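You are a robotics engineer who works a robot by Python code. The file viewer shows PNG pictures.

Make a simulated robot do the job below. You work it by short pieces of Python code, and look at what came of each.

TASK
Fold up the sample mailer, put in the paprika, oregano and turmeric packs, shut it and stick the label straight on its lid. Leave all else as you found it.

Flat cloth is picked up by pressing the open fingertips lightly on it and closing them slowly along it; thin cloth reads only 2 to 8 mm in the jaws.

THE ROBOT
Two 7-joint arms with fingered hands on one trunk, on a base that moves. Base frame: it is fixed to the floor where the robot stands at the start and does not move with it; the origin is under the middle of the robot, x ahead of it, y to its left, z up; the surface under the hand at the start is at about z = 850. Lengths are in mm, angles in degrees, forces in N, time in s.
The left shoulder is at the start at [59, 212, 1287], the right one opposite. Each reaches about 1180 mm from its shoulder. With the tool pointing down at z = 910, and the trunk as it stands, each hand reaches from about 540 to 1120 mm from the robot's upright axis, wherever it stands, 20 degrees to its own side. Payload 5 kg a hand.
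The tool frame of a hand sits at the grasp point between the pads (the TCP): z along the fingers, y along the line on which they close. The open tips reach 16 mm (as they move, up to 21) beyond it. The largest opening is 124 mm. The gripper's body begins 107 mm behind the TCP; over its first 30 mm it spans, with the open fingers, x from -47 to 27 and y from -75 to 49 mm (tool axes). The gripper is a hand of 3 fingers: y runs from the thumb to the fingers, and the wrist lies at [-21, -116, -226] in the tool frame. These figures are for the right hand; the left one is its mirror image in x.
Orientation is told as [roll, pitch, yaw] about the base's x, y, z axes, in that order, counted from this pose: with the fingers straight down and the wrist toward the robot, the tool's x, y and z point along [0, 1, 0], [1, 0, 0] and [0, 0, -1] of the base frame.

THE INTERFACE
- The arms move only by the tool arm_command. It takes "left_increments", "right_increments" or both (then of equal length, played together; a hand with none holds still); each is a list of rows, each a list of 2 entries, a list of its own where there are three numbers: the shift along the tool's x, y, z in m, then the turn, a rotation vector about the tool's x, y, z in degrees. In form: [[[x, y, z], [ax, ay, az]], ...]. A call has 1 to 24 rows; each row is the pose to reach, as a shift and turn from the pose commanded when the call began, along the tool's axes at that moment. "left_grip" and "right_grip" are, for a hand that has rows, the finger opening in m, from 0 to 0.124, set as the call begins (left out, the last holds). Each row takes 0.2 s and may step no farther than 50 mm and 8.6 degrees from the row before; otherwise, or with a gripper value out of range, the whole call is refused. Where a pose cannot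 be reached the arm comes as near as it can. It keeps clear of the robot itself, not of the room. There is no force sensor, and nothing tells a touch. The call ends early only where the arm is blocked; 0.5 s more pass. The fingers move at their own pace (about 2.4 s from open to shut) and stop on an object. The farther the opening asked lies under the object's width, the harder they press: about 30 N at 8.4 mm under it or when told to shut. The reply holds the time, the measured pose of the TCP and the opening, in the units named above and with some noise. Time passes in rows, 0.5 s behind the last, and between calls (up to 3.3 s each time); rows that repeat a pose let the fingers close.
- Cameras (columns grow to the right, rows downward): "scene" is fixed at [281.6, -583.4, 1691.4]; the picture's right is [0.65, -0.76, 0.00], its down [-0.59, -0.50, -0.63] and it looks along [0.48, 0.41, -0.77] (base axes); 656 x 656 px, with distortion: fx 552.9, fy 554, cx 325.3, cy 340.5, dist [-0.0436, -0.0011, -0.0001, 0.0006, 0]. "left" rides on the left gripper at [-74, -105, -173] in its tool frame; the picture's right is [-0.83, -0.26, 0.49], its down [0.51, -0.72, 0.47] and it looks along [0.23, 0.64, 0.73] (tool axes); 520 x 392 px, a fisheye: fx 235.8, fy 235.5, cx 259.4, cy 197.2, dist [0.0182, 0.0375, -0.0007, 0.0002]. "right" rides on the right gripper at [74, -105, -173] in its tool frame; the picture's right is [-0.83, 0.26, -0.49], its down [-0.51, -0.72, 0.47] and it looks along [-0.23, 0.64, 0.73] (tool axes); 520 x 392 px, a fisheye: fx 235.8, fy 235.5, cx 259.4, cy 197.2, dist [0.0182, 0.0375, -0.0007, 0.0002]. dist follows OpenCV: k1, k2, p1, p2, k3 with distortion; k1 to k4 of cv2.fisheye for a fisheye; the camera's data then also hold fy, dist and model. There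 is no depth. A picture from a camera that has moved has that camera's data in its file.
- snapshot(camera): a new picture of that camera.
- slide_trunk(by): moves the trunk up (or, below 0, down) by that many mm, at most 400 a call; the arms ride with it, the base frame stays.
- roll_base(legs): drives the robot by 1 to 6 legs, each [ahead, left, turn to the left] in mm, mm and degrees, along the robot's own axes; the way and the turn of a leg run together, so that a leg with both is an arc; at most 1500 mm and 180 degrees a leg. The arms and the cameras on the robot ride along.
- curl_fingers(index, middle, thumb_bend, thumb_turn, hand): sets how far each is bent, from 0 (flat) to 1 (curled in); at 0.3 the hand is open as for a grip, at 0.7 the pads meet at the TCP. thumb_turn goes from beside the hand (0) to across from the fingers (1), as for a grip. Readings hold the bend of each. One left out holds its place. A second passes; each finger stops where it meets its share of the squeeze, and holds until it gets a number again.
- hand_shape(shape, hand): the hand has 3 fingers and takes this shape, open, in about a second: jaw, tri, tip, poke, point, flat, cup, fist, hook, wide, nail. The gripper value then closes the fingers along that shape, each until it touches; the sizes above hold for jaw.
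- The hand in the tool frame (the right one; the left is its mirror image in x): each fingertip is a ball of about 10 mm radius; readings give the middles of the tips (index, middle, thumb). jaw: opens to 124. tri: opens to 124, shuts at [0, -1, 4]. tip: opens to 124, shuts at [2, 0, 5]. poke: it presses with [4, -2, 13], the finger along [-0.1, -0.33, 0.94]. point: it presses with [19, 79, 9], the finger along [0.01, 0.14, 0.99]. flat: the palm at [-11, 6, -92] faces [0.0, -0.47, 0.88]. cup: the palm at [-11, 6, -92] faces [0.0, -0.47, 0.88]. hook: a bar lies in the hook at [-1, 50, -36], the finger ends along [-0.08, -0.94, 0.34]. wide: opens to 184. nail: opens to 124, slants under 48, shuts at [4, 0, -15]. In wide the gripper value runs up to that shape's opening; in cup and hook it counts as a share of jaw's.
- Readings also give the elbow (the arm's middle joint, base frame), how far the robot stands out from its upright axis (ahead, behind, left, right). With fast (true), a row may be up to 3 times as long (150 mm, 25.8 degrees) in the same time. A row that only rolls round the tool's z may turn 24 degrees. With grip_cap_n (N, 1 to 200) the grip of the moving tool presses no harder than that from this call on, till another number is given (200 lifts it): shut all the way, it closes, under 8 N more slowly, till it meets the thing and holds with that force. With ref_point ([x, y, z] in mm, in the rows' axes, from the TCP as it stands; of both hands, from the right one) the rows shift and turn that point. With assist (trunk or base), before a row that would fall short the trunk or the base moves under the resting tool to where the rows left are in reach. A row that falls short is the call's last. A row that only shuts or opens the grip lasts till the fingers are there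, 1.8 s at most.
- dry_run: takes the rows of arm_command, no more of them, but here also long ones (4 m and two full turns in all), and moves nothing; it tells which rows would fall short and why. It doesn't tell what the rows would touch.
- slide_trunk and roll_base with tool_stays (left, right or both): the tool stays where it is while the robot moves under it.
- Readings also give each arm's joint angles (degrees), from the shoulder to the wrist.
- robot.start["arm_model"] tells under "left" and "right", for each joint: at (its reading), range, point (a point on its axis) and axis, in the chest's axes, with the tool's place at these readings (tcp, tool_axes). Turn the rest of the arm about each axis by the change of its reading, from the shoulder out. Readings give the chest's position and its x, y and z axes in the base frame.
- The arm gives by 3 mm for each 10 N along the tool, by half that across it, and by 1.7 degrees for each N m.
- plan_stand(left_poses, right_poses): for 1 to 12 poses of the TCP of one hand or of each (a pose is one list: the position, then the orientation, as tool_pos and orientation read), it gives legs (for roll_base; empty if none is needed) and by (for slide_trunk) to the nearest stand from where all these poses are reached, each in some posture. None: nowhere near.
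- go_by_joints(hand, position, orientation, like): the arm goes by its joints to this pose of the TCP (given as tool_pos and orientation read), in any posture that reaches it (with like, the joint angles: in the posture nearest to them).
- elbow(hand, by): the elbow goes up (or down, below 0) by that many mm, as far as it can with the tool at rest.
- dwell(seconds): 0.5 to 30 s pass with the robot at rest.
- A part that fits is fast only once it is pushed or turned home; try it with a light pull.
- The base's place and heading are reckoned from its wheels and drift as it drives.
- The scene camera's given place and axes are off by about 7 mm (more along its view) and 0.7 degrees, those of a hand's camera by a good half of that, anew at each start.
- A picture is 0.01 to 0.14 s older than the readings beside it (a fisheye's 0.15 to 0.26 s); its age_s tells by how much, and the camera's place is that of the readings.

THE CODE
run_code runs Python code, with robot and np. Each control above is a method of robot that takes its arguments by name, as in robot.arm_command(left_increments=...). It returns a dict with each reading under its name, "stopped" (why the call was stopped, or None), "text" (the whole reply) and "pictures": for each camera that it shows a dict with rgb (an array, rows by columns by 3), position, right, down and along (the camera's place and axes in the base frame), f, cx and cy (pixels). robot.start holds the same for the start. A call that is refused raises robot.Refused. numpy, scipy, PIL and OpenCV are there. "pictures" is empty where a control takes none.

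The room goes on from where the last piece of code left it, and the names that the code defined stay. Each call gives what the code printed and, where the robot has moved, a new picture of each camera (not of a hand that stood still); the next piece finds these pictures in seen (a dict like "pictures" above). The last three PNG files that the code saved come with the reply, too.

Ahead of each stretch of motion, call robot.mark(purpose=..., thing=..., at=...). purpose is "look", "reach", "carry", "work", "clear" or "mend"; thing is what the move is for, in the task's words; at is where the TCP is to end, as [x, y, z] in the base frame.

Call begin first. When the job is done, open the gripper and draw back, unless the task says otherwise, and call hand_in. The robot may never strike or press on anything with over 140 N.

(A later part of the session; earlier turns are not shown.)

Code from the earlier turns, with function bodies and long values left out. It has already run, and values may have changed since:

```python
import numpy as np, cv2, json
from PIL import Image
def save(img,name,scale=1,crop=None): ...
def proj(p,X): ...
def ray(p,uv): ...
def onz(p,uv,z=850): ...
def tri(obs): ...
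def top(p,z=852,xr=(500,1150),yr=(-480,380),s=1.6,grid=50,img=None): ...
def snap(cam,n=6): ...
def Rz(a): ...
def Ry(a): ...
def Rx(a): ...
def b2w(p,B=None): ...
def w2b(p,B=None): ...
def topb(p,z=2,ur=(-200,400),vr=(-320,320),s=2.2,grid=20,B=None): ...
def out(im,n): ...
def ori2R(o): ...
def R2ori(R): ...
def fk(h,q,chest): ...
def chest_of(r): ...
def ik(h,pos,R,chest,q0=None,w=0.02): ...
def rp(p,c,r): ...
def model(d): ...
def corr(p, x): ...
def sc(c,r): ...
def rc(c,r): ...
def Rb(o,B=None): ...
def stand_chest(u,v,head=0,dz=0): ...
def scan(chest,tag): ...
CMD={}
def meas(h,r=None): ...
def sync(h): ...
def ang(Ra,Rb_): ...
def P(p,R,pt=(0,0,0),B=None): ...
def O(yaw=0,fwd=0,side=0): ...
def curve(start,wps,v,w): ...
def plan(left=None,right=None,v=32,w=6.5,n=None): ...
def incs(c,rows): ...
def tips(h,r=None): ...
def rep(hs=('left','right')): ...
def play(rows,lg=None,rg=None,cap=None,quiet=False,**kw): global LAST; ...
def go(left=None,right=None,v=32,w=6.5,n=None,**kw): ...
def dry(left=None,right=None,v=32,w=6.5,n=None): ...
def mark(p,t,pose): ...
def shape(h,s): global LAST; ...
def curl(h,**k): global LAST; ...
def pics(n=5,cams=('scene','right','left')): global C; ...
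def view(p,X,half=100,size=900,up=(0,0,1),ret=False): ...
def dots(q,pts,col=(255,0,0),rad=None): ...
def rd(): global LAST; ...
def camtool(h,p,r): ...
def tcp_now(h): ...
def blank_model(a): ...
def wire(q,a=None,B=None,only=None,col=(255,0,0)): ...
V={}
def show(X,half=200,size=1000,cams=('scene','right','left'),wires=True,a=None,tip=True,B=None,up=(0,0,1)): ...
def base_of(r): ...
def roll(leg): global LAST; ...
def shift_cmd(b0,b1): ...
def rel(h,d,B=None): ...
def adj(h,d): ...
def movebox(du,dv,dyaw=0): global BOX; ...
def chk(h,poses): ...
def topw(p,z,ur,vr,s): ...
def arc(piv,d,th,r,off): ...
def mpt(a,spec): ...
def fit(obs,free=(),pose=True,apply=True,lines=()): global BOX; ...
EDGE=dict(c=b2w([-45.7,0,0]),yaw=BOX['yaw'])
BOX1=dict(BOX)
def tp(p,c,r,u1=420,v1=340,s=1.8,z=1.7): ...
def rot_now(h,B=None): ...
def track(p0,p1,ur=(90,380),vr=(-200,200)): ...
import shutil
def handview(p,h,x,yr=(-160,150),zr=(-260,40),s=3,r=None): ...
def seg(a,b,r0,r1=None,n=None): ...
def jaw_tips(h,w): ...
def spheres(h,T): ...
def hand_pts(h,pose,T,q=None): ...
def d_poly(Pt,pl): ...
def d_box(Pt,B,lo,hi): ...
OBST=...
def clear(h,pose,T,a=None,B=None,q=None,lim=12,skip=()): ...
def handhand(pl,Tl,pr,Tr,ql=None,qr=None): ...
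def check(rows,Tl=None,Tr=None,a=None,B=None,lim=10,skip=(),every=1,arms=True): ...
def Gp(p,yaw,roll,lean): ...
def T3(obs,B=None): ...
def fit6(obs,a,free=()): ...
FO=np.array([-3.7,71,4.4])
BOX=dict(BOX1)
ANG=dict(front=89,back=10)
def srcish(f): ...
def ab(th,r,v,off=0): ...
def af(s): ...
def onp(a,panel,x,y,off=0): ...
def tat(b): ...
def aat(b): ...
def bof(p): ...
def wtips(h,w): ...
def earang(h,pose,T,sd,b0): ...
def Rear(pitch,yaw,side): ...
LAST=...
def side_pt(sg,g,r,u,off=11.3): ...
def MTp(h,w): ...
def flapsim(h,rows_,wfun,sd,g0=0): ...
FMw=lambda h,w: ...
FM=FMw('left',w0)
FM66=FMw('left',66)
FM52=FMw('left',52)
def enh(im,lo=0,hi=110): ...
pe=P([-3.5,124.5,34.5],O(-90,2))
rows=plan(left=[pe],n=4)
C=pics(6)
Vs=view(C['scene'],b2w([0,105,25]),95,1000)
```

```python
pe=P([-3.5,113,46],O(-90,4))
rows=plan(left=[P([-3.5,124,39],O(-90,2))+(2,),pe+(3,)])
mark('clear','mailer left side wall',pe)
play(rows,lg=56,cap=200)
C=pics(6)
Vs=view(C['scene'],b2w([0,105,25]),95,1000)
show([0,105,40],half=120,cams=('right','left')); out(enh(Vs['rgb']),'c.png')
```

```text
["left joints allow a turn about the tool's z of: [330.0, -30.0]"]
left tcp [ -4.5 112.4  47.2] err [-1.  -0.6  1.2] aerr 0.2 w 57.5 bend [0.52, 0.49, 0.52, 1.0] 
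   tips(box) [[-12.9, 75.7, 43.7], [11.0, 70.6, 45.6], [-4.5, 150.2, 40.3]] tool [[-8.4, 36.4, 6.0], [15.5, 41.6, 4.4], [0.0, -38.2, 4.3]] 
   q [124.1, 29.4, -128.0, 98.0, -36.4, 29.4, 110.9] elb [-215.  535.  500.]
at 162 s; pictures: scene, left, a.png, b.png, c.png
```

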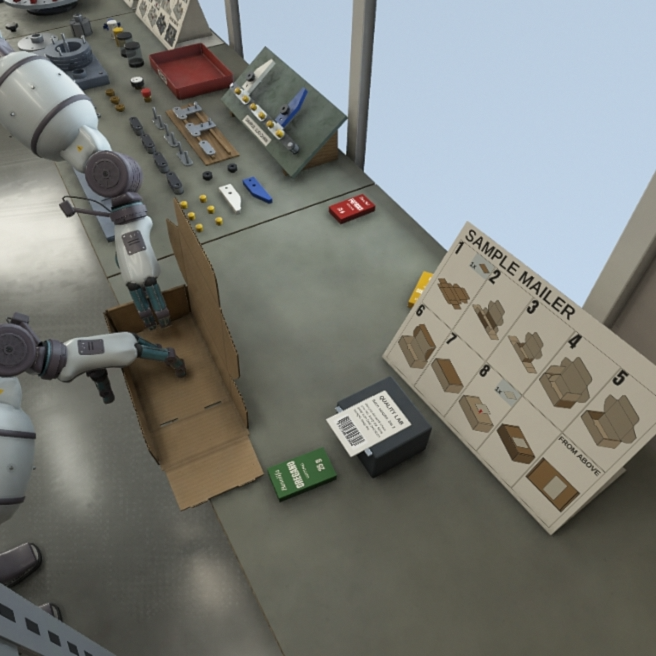

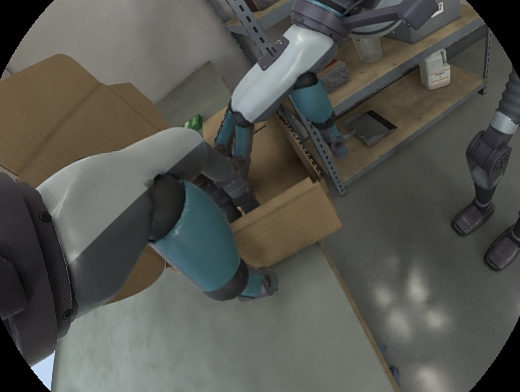

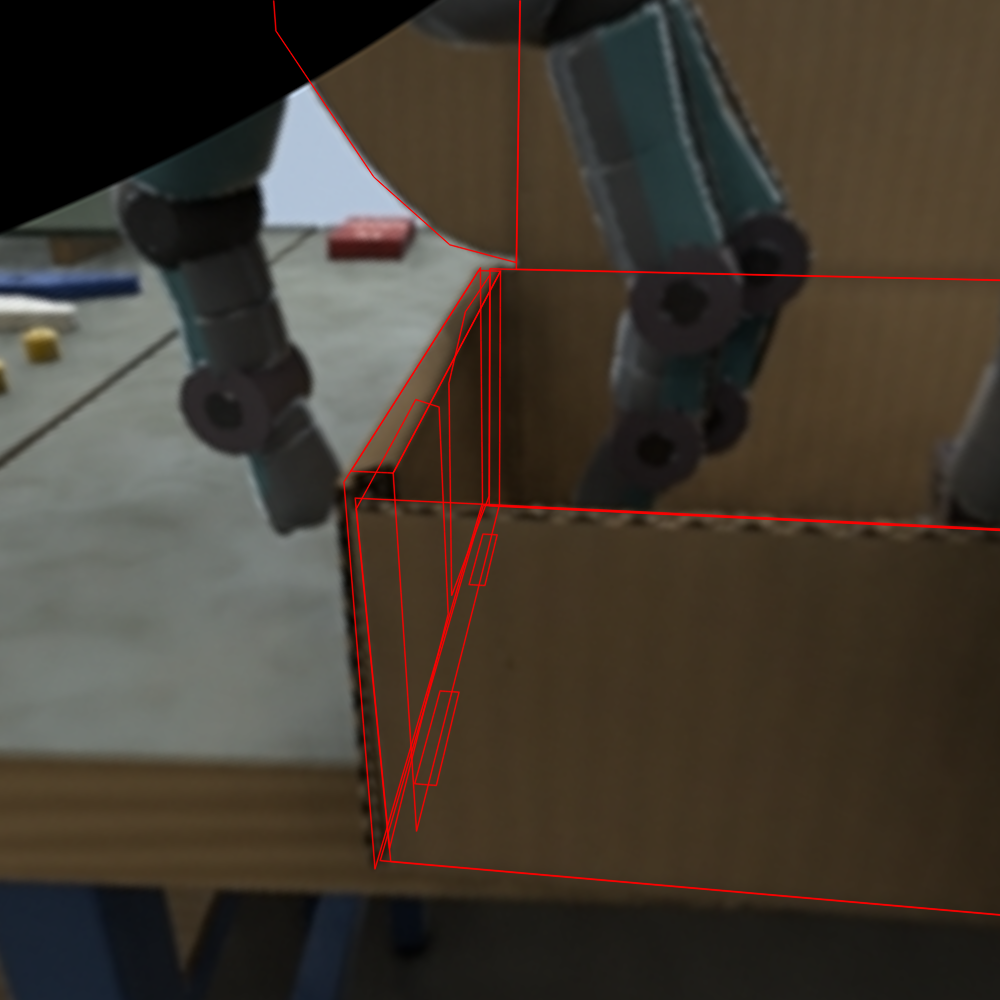

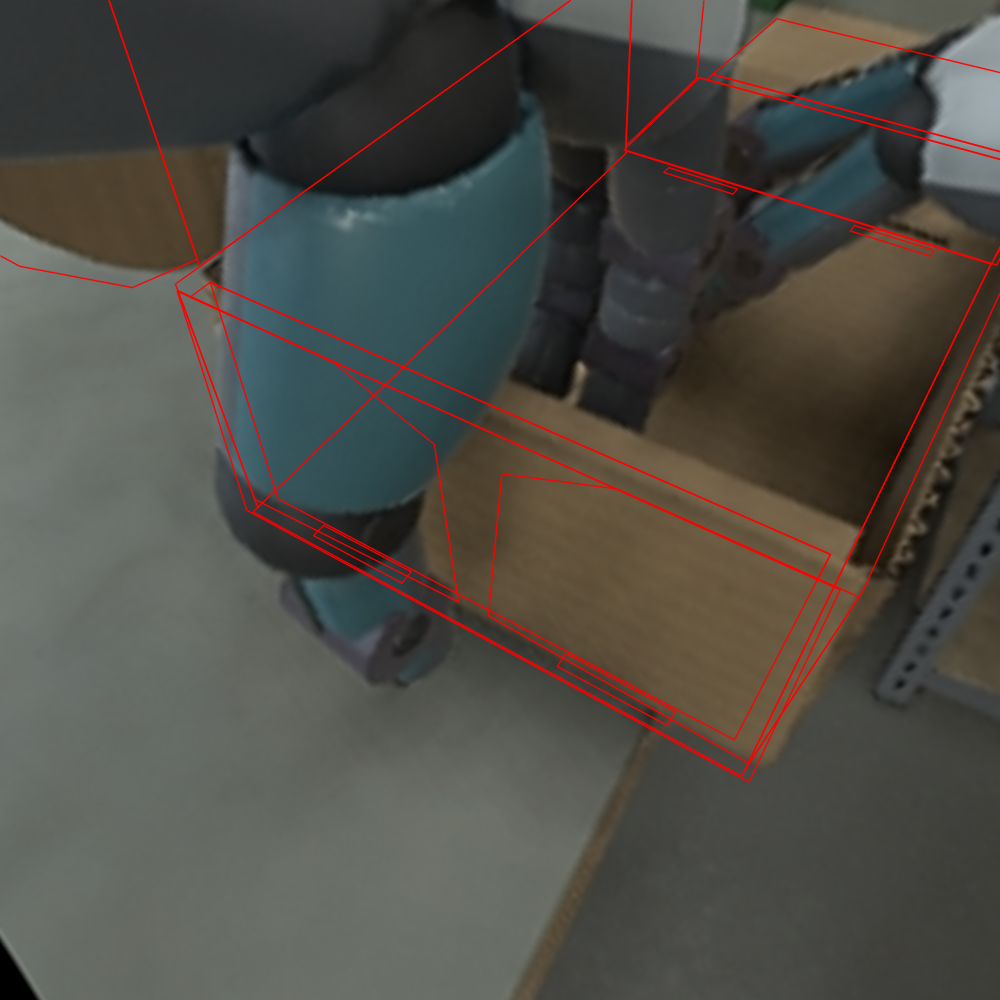

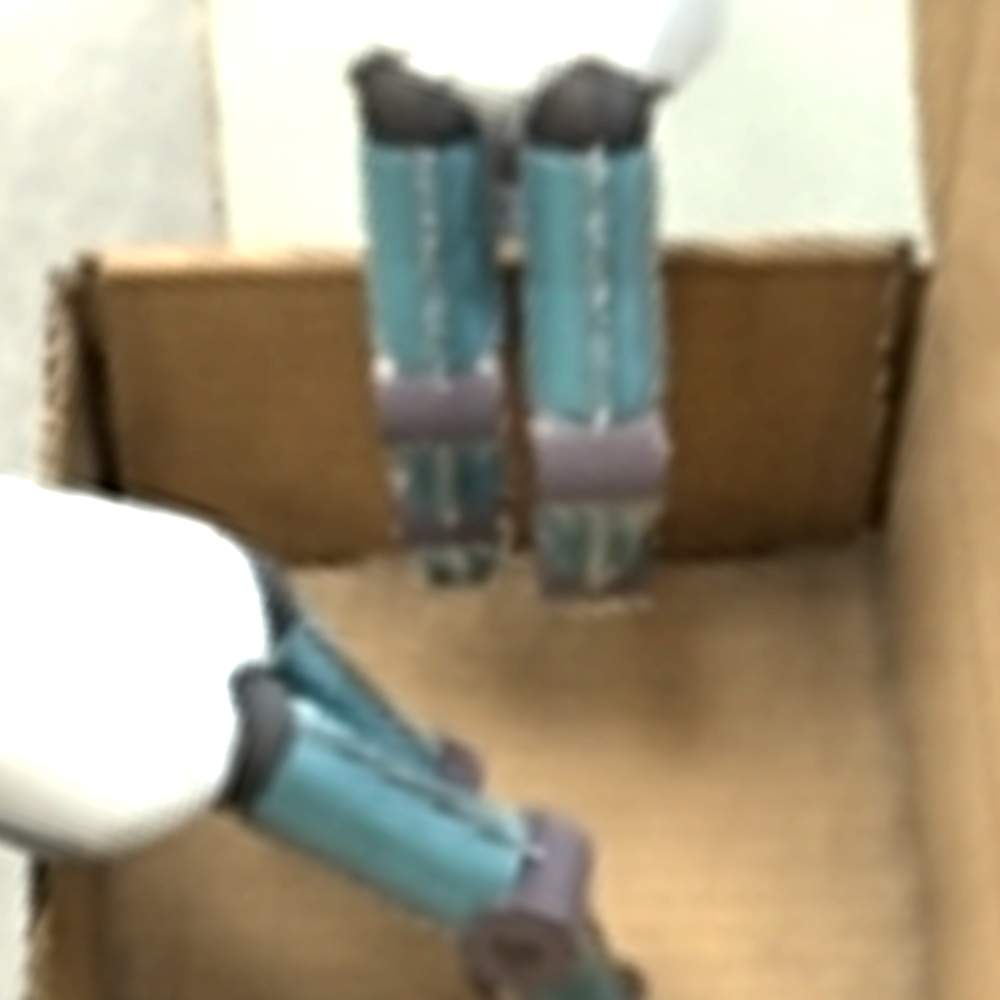

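```python
movebox(0,-3,0)
Mv=np.diag([1,-1,1.]); Mx=np.diag([-1,1,1.])
def PR(p,R,pt=(0,0,0),B=None): return P(Mv@np.array(p,float),Mv@R@Mx,Mx@np.array(pt,float),B)
def rseq(B):
    T54=jaw_tips('left',56); mid=(T54[0]+T54[2])/2
    S_=[('up',P(w2b(CMD['right'][0])+[0,0,70],rot_now('right'))),
      ('pre',PR([0,222,105],O(0,0,-45),B=B)),('ear0',PR([0,160,40],O(0,0,-58),B=B)),('ear1',PR([0,94,35],Rear(0,3,-62),mid,B)),('out',PR([-8,175,48],Rear(0,3,-62),mid,B)),
      ('t1',PR([-90,205,72],Rx(-42)@O(-12,28),FM,B)),('t2',PR([-128,195,20],Rx(-15)@O(-27,62),FM,B)),('st',PR([-60,200,-24],O(-35,80),FM,B)),
      ('a3',PR([-50,205,34],Rx(28)@O(-35,77),FM,B)),('a4',PR([-40,212,64],Rx(36)@O(-37,71),FM,B)),
      ('b1',PR(side_pt(1,54,126,-35,15),Rx(38)@O(-45,70),FM66,B)),('b2',PR(side_pt(1,72,136,-18,12.5),Rx(22)@O(-70,66),FM66,B)),('b3',PR([0,136,141],O(-90,46),FM66,B)),
      ('c',PR([0,66.5,73],O(-90,24),FM52,B)),('pinch',PR([-3.5,120,38],O(-90,3),B=B))]
    return S_
def armclear(h,q):
    pts=fk(h,q,chest_of(LAST))[2]; e,w_,s_=pts[3],pts[5],pts[1]; d=w_-e
    Sx=np.vstack([seg(e,e+d*.4,90,50,8),seg(e+d*.45,e+d*.68,72,72,5),seg(e+d*.78,w_,55,60,4),seg(s_,e,70,80,6)])
    Bo,lo,hi=OBST['shelf']; return (d_box(Sx[:,:3],Bo,lo,hi)-Sx[:,3]).min(),w2b(e,BOX1)
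def runseq(h,seq,q0):
    q=np.array(q0,float); prev=CMD[h]; res=[]
    for nm,p in seq:
        T,f=curve(prev,[p],30,7); n=int(np.ceil(T)); em=0; cm=1e9
        for s in np.arange(1,n+1)/n:
            q,e=ik(h,*f(s),chest_of(LAST),q); em=max(em,e); c,eb=armclear(h,q); cm=min(cm,c)
        res.append((nm,round(em),round(cm),q.round().astype(int).tolist(),eb.round().astype(int).tolist())); prev=p
    return res
for dv,psi in [(140,0),(140,-15),(100,-25)]:
    B=dict(c=b2w([-dv*0.054+ (0),dv,0]),yaw=BOX['yaw']+psi)
    print('---',dv,psi,[w2b(b2w([0,v,0],EDGE),B).round().tolist() for v in (-200,0,200)])
    for r_ in runseq('right',rseq(B),LAST['right_joint angles']): print(r_)
    print(runseq('left',[('hold',P([-3.5,116.3,52],O(-90,3),B=B))],LAST['left_joint angles']))
```

```text
--- 140 0 [[-25.0, -294.0, 0.0], [-36.0, -94.0, 0.0], [-47.0, 106.0, 0.0]]
('up', 0, 95, [34, 27, -33, 136, -9, -98, 50], [-453, -350, 19])
('pre', 0, 42, [25, 33, 4, 124, 57, -69, 41], [-514, -410, 38])
('ear0', 0, 65, [21, 24, 1, 117, 61, -57, 34], [-551, -343, -2])
('ear1', 0, 127, [20, 17, -2, 117, 53, -54, 37], [-558, -288, -23])
('out', 0, 112, [17, 23, 5, 118, 64, -55, 34], [-577, -341, -5])
('t1', 0, 120, [-11, 14, 7, 138, 44, -29, 14], [-803, -286, 32])
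('t2', 0, 59, [-12, 30, -13, 117, 29, 30, 1], [-777, -394, 71])
('st', 0, 39, [6, 34, -22, 95, 18, 50, 7], [-648, -413, 39])
('a3', 0, -52, [-1, 47, -13, 116, 14, 19, -2], [-661, -505, 120])
('a4', 0, -93, [-2, 55, -8, 126, 16, 2, -1], [-643, -546, 169])
('b1', 0, -140, [9, 68, -16, 129, 23, -3, 5], [-568, -593, 246])
('b2', 0, -158, [62, 75, -66, 115, -2, 25, 57], [-450, -601, 327])
('b3', 0, -137, [77, 65, -75, 100, -14, 48, 77], [-363, -559, 306])
('c', 0, -101, [95, 57, -94, 105, -43, 34, 106], [-288, -522, 349])
('pinch', 0, -62, [111, 52, -111, 106, -67, 37, 133], [-242, -491, 417])
[('hold', 0, 740, [125, 43, -129, 98, -37, 39, 102], [-254, 593, 495])]
--- 140 -15 [[52.0, -290.0, 0.0], [-11.0, -100.0, 0.0], [-73.0, 90.0, 0.0]]
('up', 0, 95, [34, 27, -33, 136, -9, -98, 50], [-453, -350, 19])
('pre', 0, 64, [15, 29, 5, 137, 37, -70, 59], [-590, -388, 19])
('ear0', 0, 89, [11, 20, 0, 128, 38, -51, 53], [-630, -322, -10])
('ear1', 0, 155, [12, 12, -4, 126, 30, -49, 55], [-625, -250, -31])
('out', 0, 134, [6, 19, 3, 130, 40, -47, 54], [-663, -319, -6])
('t1', 15, 160, [-20, 5, -6, 141, -13, -17, 55], [-872, -208, 59])
('t2', 0, 263, [-21, -12, 1, 120, -27, 31, 33], [-883, -73, 72])
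('st', 0, 311, [-6, -4, 7, 102, -26, 49, 28], [-777, -135, -1])
('a3', 0, 149, [-13, 17, 0, 126, -42, 13, 33], [-809, -304, 42])
('a4', 0, -11, [-11, 40, -7, 136, -34, -15, 33], [-744, -464, 109])
('b1', 1, -101, [-2, 57, -13, 141, -19, -25, 35], [-638, -554, 180])
('b2', 0, -148, [18, 72, -26, 130, -1, 4, 50], [-537, -601, 272])
('b3', 0, -150, [55, 71, -56, 116, -17, 27, 78], [-442, -587, 289])
('c', 0, -129, [100, 62, -103, 116, -66, 14, 134], [-312, -544, 372])
('pinch', 0, -81, [109, 56, -109, 116, -95, 32, 169], [-267, -514, 405])
[('hold', 0, 742, [120, 38, -123, 88, -35, 54, 89], [-224, 559, 472])]
--- 100 -25 [[82.0, -241.0, 0.0], [-12.0, -65.0, 0.0], [-106.0, 111.0, 0.0]]
('up', 0, 95, [34, 27, -33, 136, -9, -98, 50], [-453, -350, 19])
('pre', 18, -167, [52, 83, -62, 141, 5, -45, 136], [-498, -620, 368])
('ear0', 0, -159, [43, 71, -62, 134, -20, -44, 153], [-477, -589, 266])
('ear1', 0, -123, [44, 61, -62, 130, -22, -50, 152], [-450, -547, 198])
('out', 0, -143, [37, 73, -60, 135, -29, -46, 162], [-497, -596, 274])
('t1', 20, -136, [48, 54, -98, 141, -62, -99, 138], [-434, -513, 156])
('t2', 0, -57, [46, 45, -104, 120, -88, -107, 118], [-432, -461, 101])
('st', 0, -25, [51, 48, -106, 104, -95, -102, 125], [-409, -478, 129])
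('a3', 0, -110, [58, 65, -109, 129, -80, -83, 97], [-431, -563, 239])
('a4', 0, -137, [63, 72, -108, 140, -65, -75, 84], [-447, -590, 292])
('b1', 29, -153, [71, 77, -107, 141, -60, -60, 89], [-460, -606, 338])
('b2', 20, -170, [80, 85, -101, 136, -74, -27, 127], [-496, -623, 390])
('b3', 23, -168, [127, 74, -144, 127, -104, -26, 169], [-407, -600, 445])
('c', 15, -135, [131, 57, -144, 123, -69, -10, 149], [-290, -529, 497])
('pinch', 0, -66, [135, 50, -144, 122, 57, -13, 32], [-252, -488, 534])
[('hold', 0, 739, [118, 30, -121, 80, -34, 61, 83], [-188, 506, 460])]
at 162 s; pictures: none, as the robot has not moved
```

```python
print(w2b(BOX['c'],BOX1),BOX['yaw']-BOX1['yaw'], base_of(LAST))
for r_ in runseq('right',rseq(BOX),LAST['right_joint angles']): print(r_)
Vt=topb(C['scene'],*()) if False else None
for nm,px in (('seam near',(110,276)),('seam far',(374,186)),('plate tab',(127,241)),('plate corner',(151,229)),('plate corner2',(107,241)),('stud',(200,231)),('stud2',(219,224)),('white',(238,212))):
    print(nm,w2b(onz(C['scene'],px,851),BOX1).round())
```

```text
[ -4.49027417 -48.36363329   0.        ] -3.188084065092106 [ -4.4 342.6 -16.6]
('up', 0, 95, [34, 27, -33, 136, -9, -98, 50], [-453, -350, 19])
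('pre', 0, -14, [20, 40, 17, 115, 73, -68, 28], [-549, -467, 75])
('ear0', 0, 8, [18, 30, 14, 110, 77, -61, 22], [-568, -397, 24])
('ear1', 0, 69, [17, 24, 10, 113, 71, -57, 26], [-575, -354, 1])
('out', 0, 58, [15, 28, 18, 110, 80, -60, 21], [-587, -390, 20])
('t1', 0, 69, [-10, 12, 28, 132, 77, -40, -9], [-799, -284, 29])
('t2', 0, 120, [-2, -10, 37, 112, 117, -58, -90], [-757, -97, -6])
('st', 0, 87, [13, -4, 38, 88, 125, -76, -111], [-632, -147, -40])
('a3', 0, 39, [8, 5, 36, 108, 106, -67, -106], [-666, -222, -31])
('a4', 0, 34, [7, 12, 35, 116, 93, -63, -94], [-669, -274, -19])
('b1', 0, 35, [11, 19, 31, 120, 89, -67, -81], [-633, -331, -6])
('b2', 0, 17, [24, 28, 23, 105, 106, -82, -71], [-528, -388, 22])
('b3', 0, 20, [38, 31, 11, 91, 112, -96, -69], [-427, -396, 53])
('c', 0, 52, [40, 32, -1, 100, 93, -91, -62], [-413, -400, 62])
('pinch', 0, 28, [44, 37, -11, 104, 79, -95, -55], [-391, -425, 91])
seam near [-39. 253.  -0.]
seam far [638. 243.   0.]
plate tab [ 28. 347.   0.]
plate corner [ 90. 360.   0.]
plate corner2 [-12. 370.   0.]
stud [188. 296.  -0.]
stud2 [236. 297.   0.]
white [294. 316.   0.]
at 162 s; pictures: none, as the robot has not moved
```

```python
pe=P([-3.5,116.5,52],O(-90,3))
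ftc=w2b(CMD['right'][0]+CMD['right'][1]@FO); Rn=rot_now('right')
Rw=[P([ftc[0],ftc[1],16],Rn,FO)+(10,),P([ftc[0]-5,ftc[1]-10,70],Rn,FO),P([ftc[0]+5,-75,125],Rx(10)@O(-4,8),FO)]
rows=plan(right=Rw,v=24); N=len(rows['right'])
rows['left']=(plan(left=[pe],n=2)['left']+[pe]*N)[:N]
check(rows,lim=10,skip=('base','table','oL','iL','sL','fL','bL'))
mark('reach','mailer left side wall',pe)
play(rows,lg=0,cap=25)
```

```text
0  r:[(6, 'palm', 'front')]
8 rows checked; q end {'right': [34.0, 32.0, -14.0, 140.0, 17.0, -97.0, 48.0], 'left': [125.0, 29.0, -129.0, 98.0, -37.0, 29.0, 112.0]}
["left joints allow a turn about the tool's z of: [320.0, -20.0]", "right joints allow a turn about the tool's z of: [20.0, -260.0]"]
right tcp [-62.4 -65.7 118.4] err [-0.9 -0.2 -2.7] aerr 0.2 w 122.1 bend [0.3, 0.3, 0.3, 0.97] 
   tips(box) [[9.2, -63.2, 124.9], [6.4, -86.2, 119.9], [-133.8, -58.2, 107.6]] tool [[8.8, 71.3, 3.8], [-14.9, 70.1, 4.6], [0.4, -72.6, 2.1]] 
   q [33.5, 32.6, -14.2, 140.7, 17.0, -97.3, 47.9] elb [-430. -370.   42.]
left tcp [ -5.3 116.3  51.6] err [-1.8 -0.2 -0.4] aerr 0.2 w 5.6 bend [0.7, 0.69, 0.68, 1.0] 
   tips(box) [[-14.7, 105.3, 48.6], [10.4, 104.8, 48.0], [-6.2, 129.6, 48.0]] tool [[-9.3, 10.9, 3.6], [15.8, 11.3, 4.1], [-0.9, -13.4, 2.9]] 
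   q [125.7, 29.1, -128.8, 98.7, -36.5, 29.5, 112.1] elb [-213.  536.  510.]
at 165 s; pictures: scene, right, left
```

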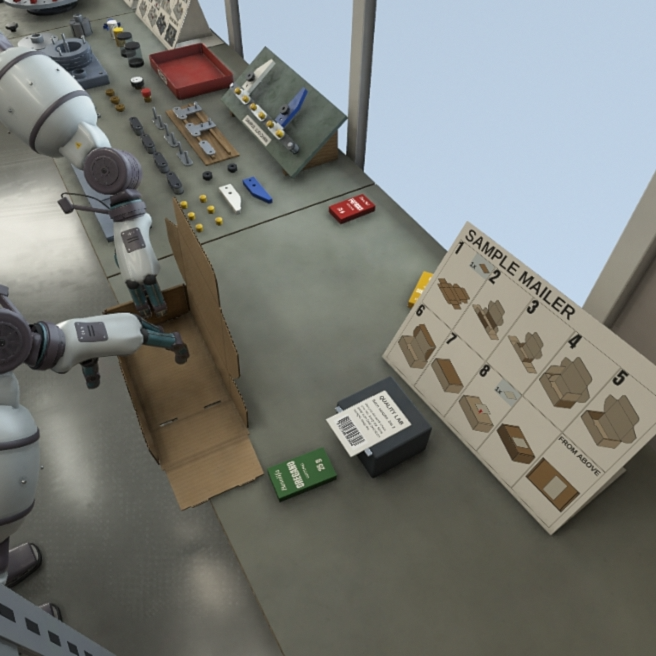

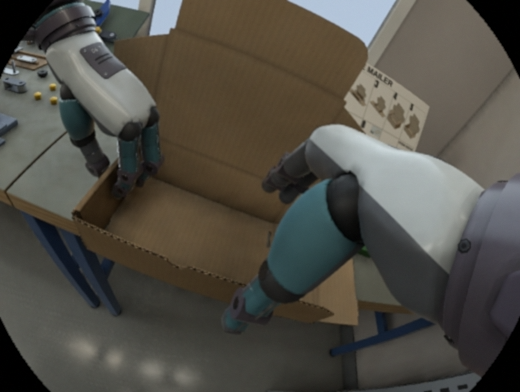

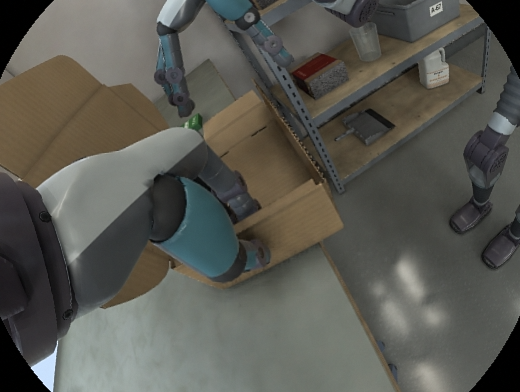

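```python
C=pics(4); Cb=C
show([0,-60,20],half=260,cams=('scene','right'),wires=True)
b0=base_of(LAST); tb0={h:meas(h) for h in CMD}
d=Rz(b0[2])@np.array([10,130,0.])
robot.mark(purpose='carry',thing='sample mailer',at=(CMD['left'][0]+d).round().tolist())
roll([10,130,0]); b1=base_of(LAST); shift_cmd(b0,b1); print(b0,b1)
Rm=Rz(b1[2]-b0[2]); BOX=dict(c=Rm@(BOX['c']-[b0[0],b0[1],0])+[b1[0],b1[1],0],yaw=BOX['yaw']+b1[2]-b0[2])
rep()
C=pics(4)
shutil.copy('b.png','c0.png')
show([0,-60,20],half=260,cams=('scene','right'),wires=True); Image.open('c0.png').save('c.png')
```

```text
['clock: 167.2', 'trunk travel left (down, up): [-477.0, 87.0]', 'robot x, y, heading: [39.3, 461.1, -16.6]', 'stands out: [750.0, 260.0, 513.0, 548.0]', 'chest position: [80.5, 447.3, 1294.6]', 'chest axes: [[0.8837, -0.2651, -0.3858], [0.2877, 0.9577, 0.0008], [0.3693, -0.1117, 0.9226]]']
[ -4.4 342.6 -16.6] [ 39.3 461.1 -16.6]
left tcp [ -2.8 115.5  53.4] err [ 0.7 -1.   1.4] aerr 0.3 w 5.7 bend [0.7, 0.69, 0.68, 1.0] 
   tips(box) [[-10.3, 104.4, 50.7], [13.1, 104.5, 50.2], [-2.7, 128.1, 50.1]] tool [[-7.4, 11.0, 3.3], [16.0, 10.8, 3.7], [0.1, -12.7, 2.6]] 
   q [125.6, 29.0, -128.7, 98.6, -36.5, 29.5, 112.1] elb [-212.  534.  511.]
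right tcp [-60.1 -66.3 119.7] err [ 1.4 -0.8 -1.4] aerr 0.2 w 122.1 bend [0.3, 0.3, 0.3, 0.97] 
   tips(box) [[11.5, -63.9, 126.3], [8.7, -86.9, 121.3], [-131.5, -58.6, 108.7]] tool [[8.8, 71.3, 3.8], [-14.9, 70.1, 4.6], [0.4, -72.6, 2.1]] 
   q [33.6, 32.6, -14.2, 140.8, 17.0, -97.4, 47.9] elb [-430. -373.   43.]
at 167 s; pictures: scene, right, left, a.png, b.png, c.png
```

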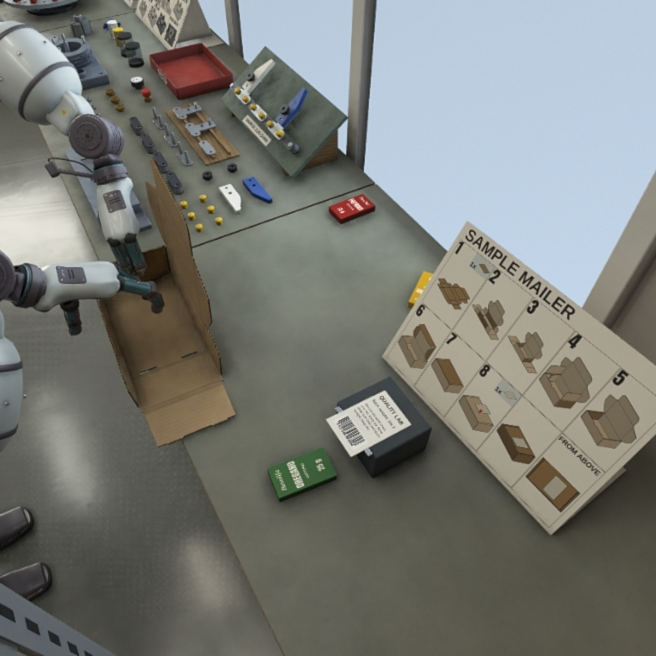

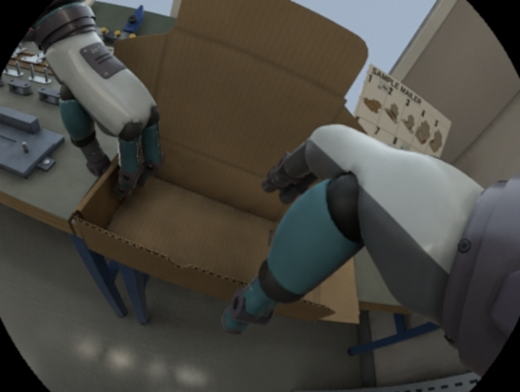

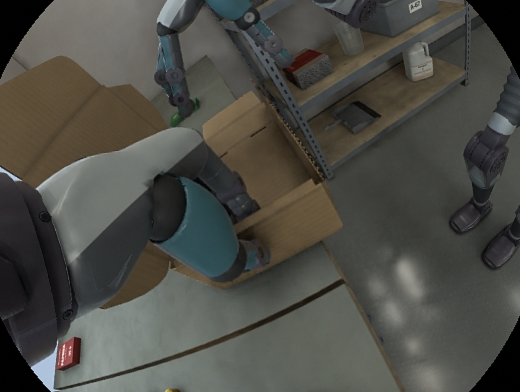

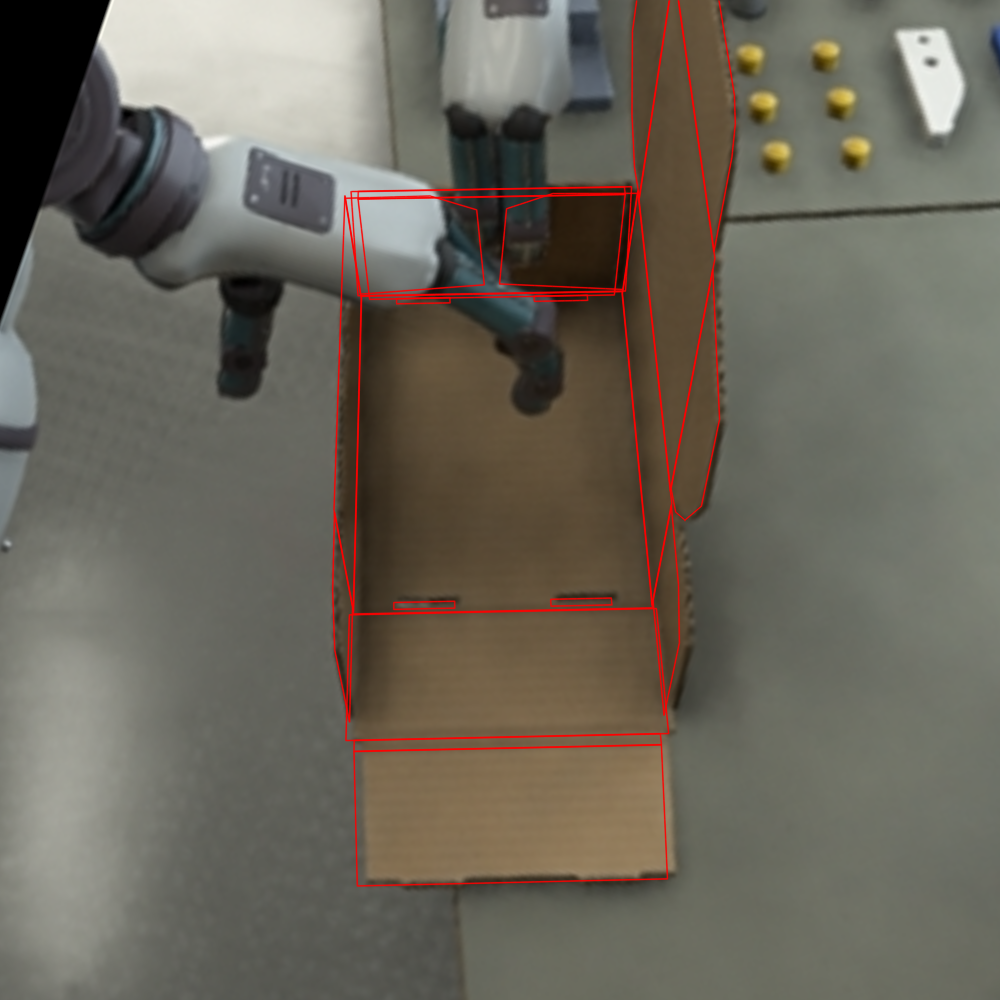

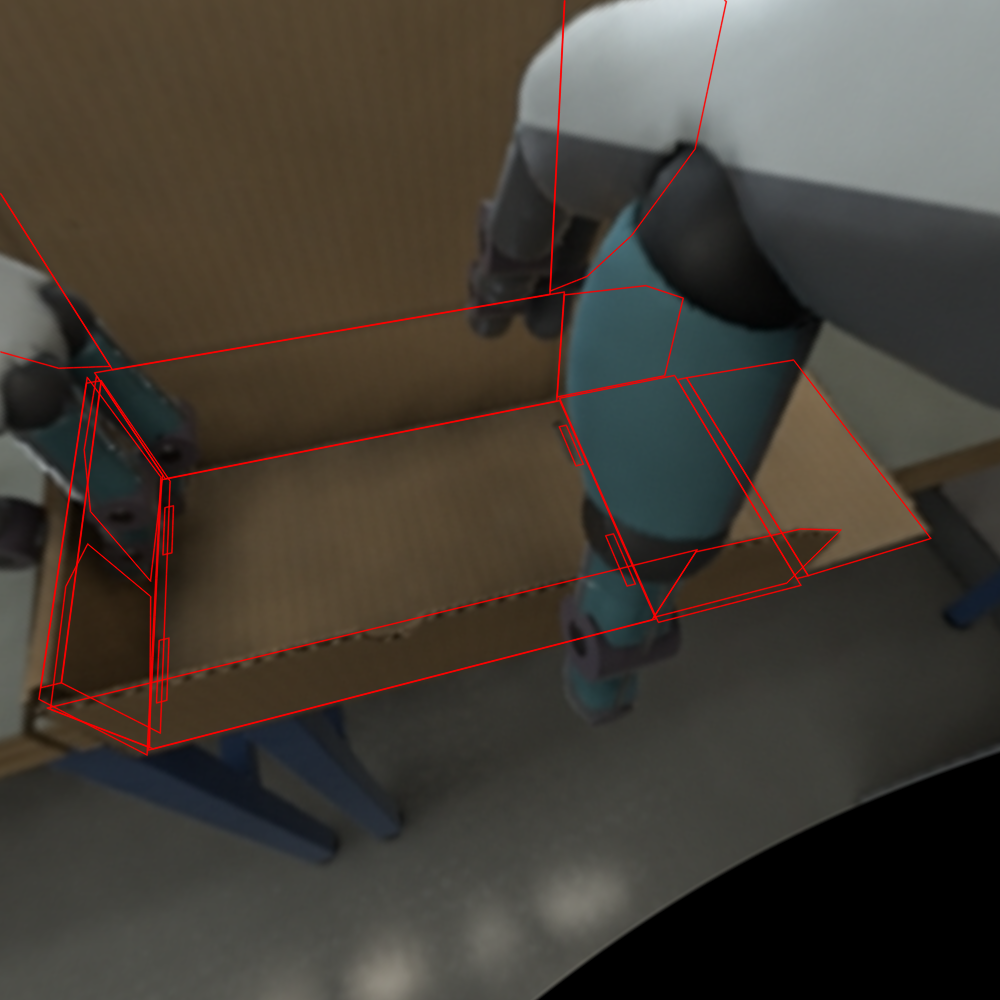

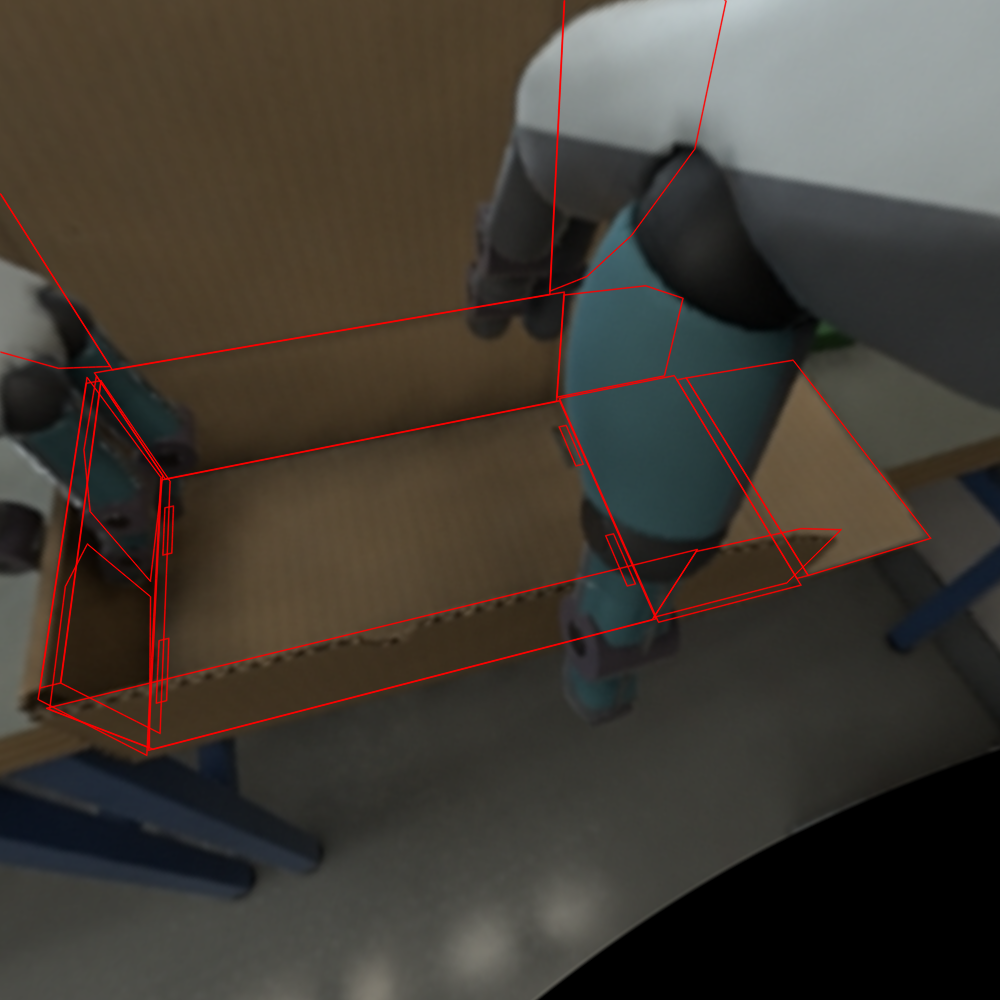

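```python
q=V['scene']
fit([(q,(586,597),('slotRa',)),(q,(428,601),('slotRb',)),(q,(676,872),('iR',1)),(q,(366,882),('iR',2)),(q,(562,296),('slotLa',))])
print('table edge in box', [w2b(b2w([0,v,0],EDGE)).round() for v in (-200,-100,0,200)])
Tw=wtips('right',179)
Rw=[PR([-45,165,122],O(0,3,-22)),PR([-8,208,85],O(0,0,-48)),PR([0,190,52],O(0,0,-58)),PR([0,161,37],Rear(2,0,-60))+(16,)]
rowsR=plan(right=Rw,v=30,w=7)
check(rowsR,Tr=Tw,lim=12,skip=('base','oL','iL','sL','fL','bL'))
b=[0,0]
for w,v_ in [(179,161),(165,161),(150,161),(135,161),(120,161),(100,161),(80,160),(56,158)]:
    p=PR([0,v_,37],Rear(2,0,-60)); T_=wtips('right',w)
    r_=earang('right',p,T_,'R',b); b=[r_[0][0],r_[1][0]]
    print(w,v_,r_,w2b(p[0]+T_@p[1].T).round().tolist())
```

```text
move [1.8 2.4 0.5] {} res [0.2 0.7 0.4 0.1 0.8] []
table edge in box [array([ -31., -282.,    0.]), array([ -36., -182.,    0.]), array([-41., -82.,   0.]), array([-50., 118.,   0.])]
8  r:[(12, 'thumb', 'fR'), (12, 'thumb_tip', 'fR')]
9  r:[(3, 'thumb', 'fR'), (9, 'thumb_tip', 'fR'), (12, 'index_tip', 'bR')]
10  r:[(-3, 'thumb', 'fR'), (9, 'index', 'bR'), (10, 'index_tip', 'bR'), (11, 'thumb_tip', 'fR')]
11 rows checked; q end {'right': [20.0, 21.0, 20.0, 109.0, 75.0, -69.0, 16.0]}
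179 161 [(5, 'thumb', 2), (0, 'index', 9)] [[102.0, -174.0, 58.0], [104.0, -184.0, 37.0], [-102.0, -176.0, 44.0]]
165 161 [(11, 'thumb', 2), (2, 'index', 2)] [[94.0, -167.0, 53.0], [96.0, -177.0, 32.0], [-94.0, -170.0, 40.0]]
150 161 [(16, 'thumb', 1), (10, 'index', 1)] [[85.0, -160.0, 50.0], [88.0, -171.0, 28.0], [-86.0, -165.0, 37.0]]
135 161 [(21, 'thumb', 2), (23, 'index_tip', 2)] [[77.0, -156.0, 47.0], [79.0, -167.0, 25.0], [-78.0, -161.0, 35.0]]
120 161 [(29, 'thumb_tip', 2), (35, 'index_tip', 1)] [[70.0, -152.0, 44.0], [71.0, -164.0, 24.0], [-70.0, -159.0, 33.0]]
100 161 [(40, 'thumb_tip', 1), (47, 'index_tip', 1)] [[60.0, -152.0, 44.0], [61.0, -164.0, 23.0], [-60.0, -159.0, 34.0]]
80 160 [(51, 'thumb_tip', 2), (57, 'index_tip', 2)] [[50.0, -151.0, 44.0], [51.0, -163.0, 23.0], [-50.0, -157.0, 33.0]]
56 158 [(61, 'thumb_tip', 2), (66, 'index_tip', 2)] [[38.0, -149.0, 43.0], [39.0, -161.0, 22.0], [-38.0, -155.0, 34.0]]
at 167 s; pictures: none, as the robot has not moved
```

```python
Rw=[PR([-45,165,122],O(0,3,-22)),PR([-8,210,82],O(0,0,-48)),PR([0,192,48],O(0,0,-58)),PR([0,166,32],Rear(2,0,-60))+(16,)]
rows=plan(right=Rw,v=30,w=7); N=len(rows['right'])
rows['left']=[rel('left',[0,0,-min(i+1,3)*2.3]) for i in range(N)]
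mark('reach','mailer right ears',Rw[-1])
shape('right','wide')
play(rows)
mark('work','mailer right ears',PR([0,160,33],Rear(1,1,-61)))
rows=plan(right=[PR([0,165,32],Rear(2,0,-60))+(0.12,),PR([0,158,33],Rear(1,1,-61))+(2,)]); print(len(rows['right']))
play(rows,rg=58)
C=pics(3)
r_=earang('right',meas('right'),np.array(LAST['right_fingertips']),'R',[45,45]); print(r_); ANG.update(fR=r_[0][0],bR=r_[1][0])
show([0,-110,40],half=150)
```

```text
["left joints allow a turn about the tool's z of: [320.0, -20.0]", "right joints allow a turn about the tool's z of: [160.0, -180.0]"]
right tcp [  -1.8 -170.4   33. ] err [-1.8 -4.4  1. ] aerr 0.8 w 184.0 bend [0.15, 0.16, 0.0, 1.0] 
   tips(box) [[98.5, -181.2, 52.7], [100.2, -192.3, 31.2], [-106.1, -189.5, 40.5]] tool [[8.9, 100.7, -18.7], [-15.3, 101.7, -17.6], [-0.1, -104.3, -20.7]] 
   q [19.4, 23.8, 18.2, 107.5, 78.4, -66.7, 15.2] elb [-542. -335.   -2.]
left tcp [ -4.5 114.9  51.8] err [-0.2  0.7  6.7] aerr 0.2 w 5.6 bend [0.7, 0.7, 0.68, 1.0] 
   tips(box) [[-11.1, 104.4, 47.9], [11.3, 103.8, 48.7], [-4.3, 127.5, 48.5]] tool [[-6.5, 10.4, 4.5], [16.0, 10.8, 3.7], [0.1, -12.7, 2.6]] 
   q [125.4, 29.0, -128.8, 98.4, -36.6, 29.4, 111.8] elb [-208.  535.  507.]
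12
["right joints allow a turn about the tool's z of: [150.0, -180.0]"]
right tcp [   0.6 -159.4   32.3] err [ 0.6 -1.4 -0.7] aerr 0.4 w 67.3 bend [0.53, 0.61, 0.42, 0.99] 
   tips(box) [[37.3, -153.1, 38.0], [26.2, -164.2, 16.9], [-50.6, -155.4, 28.4]] tool [[7.8, 36.7, 3.8], [-16.0, 25.4, 4.0], [-1.1, -51.3, 3.8]] 
   q [19.0, 22.6, 17.8, 108.9, 76.5, -65.4, 17.6] elb [-549. -322.   -2.]
[(51, 'thumb_tip', 1), (63, 'index_tip', 2)]
at 174 s; pictures: scene, right, a.png, b.png, c.png
```

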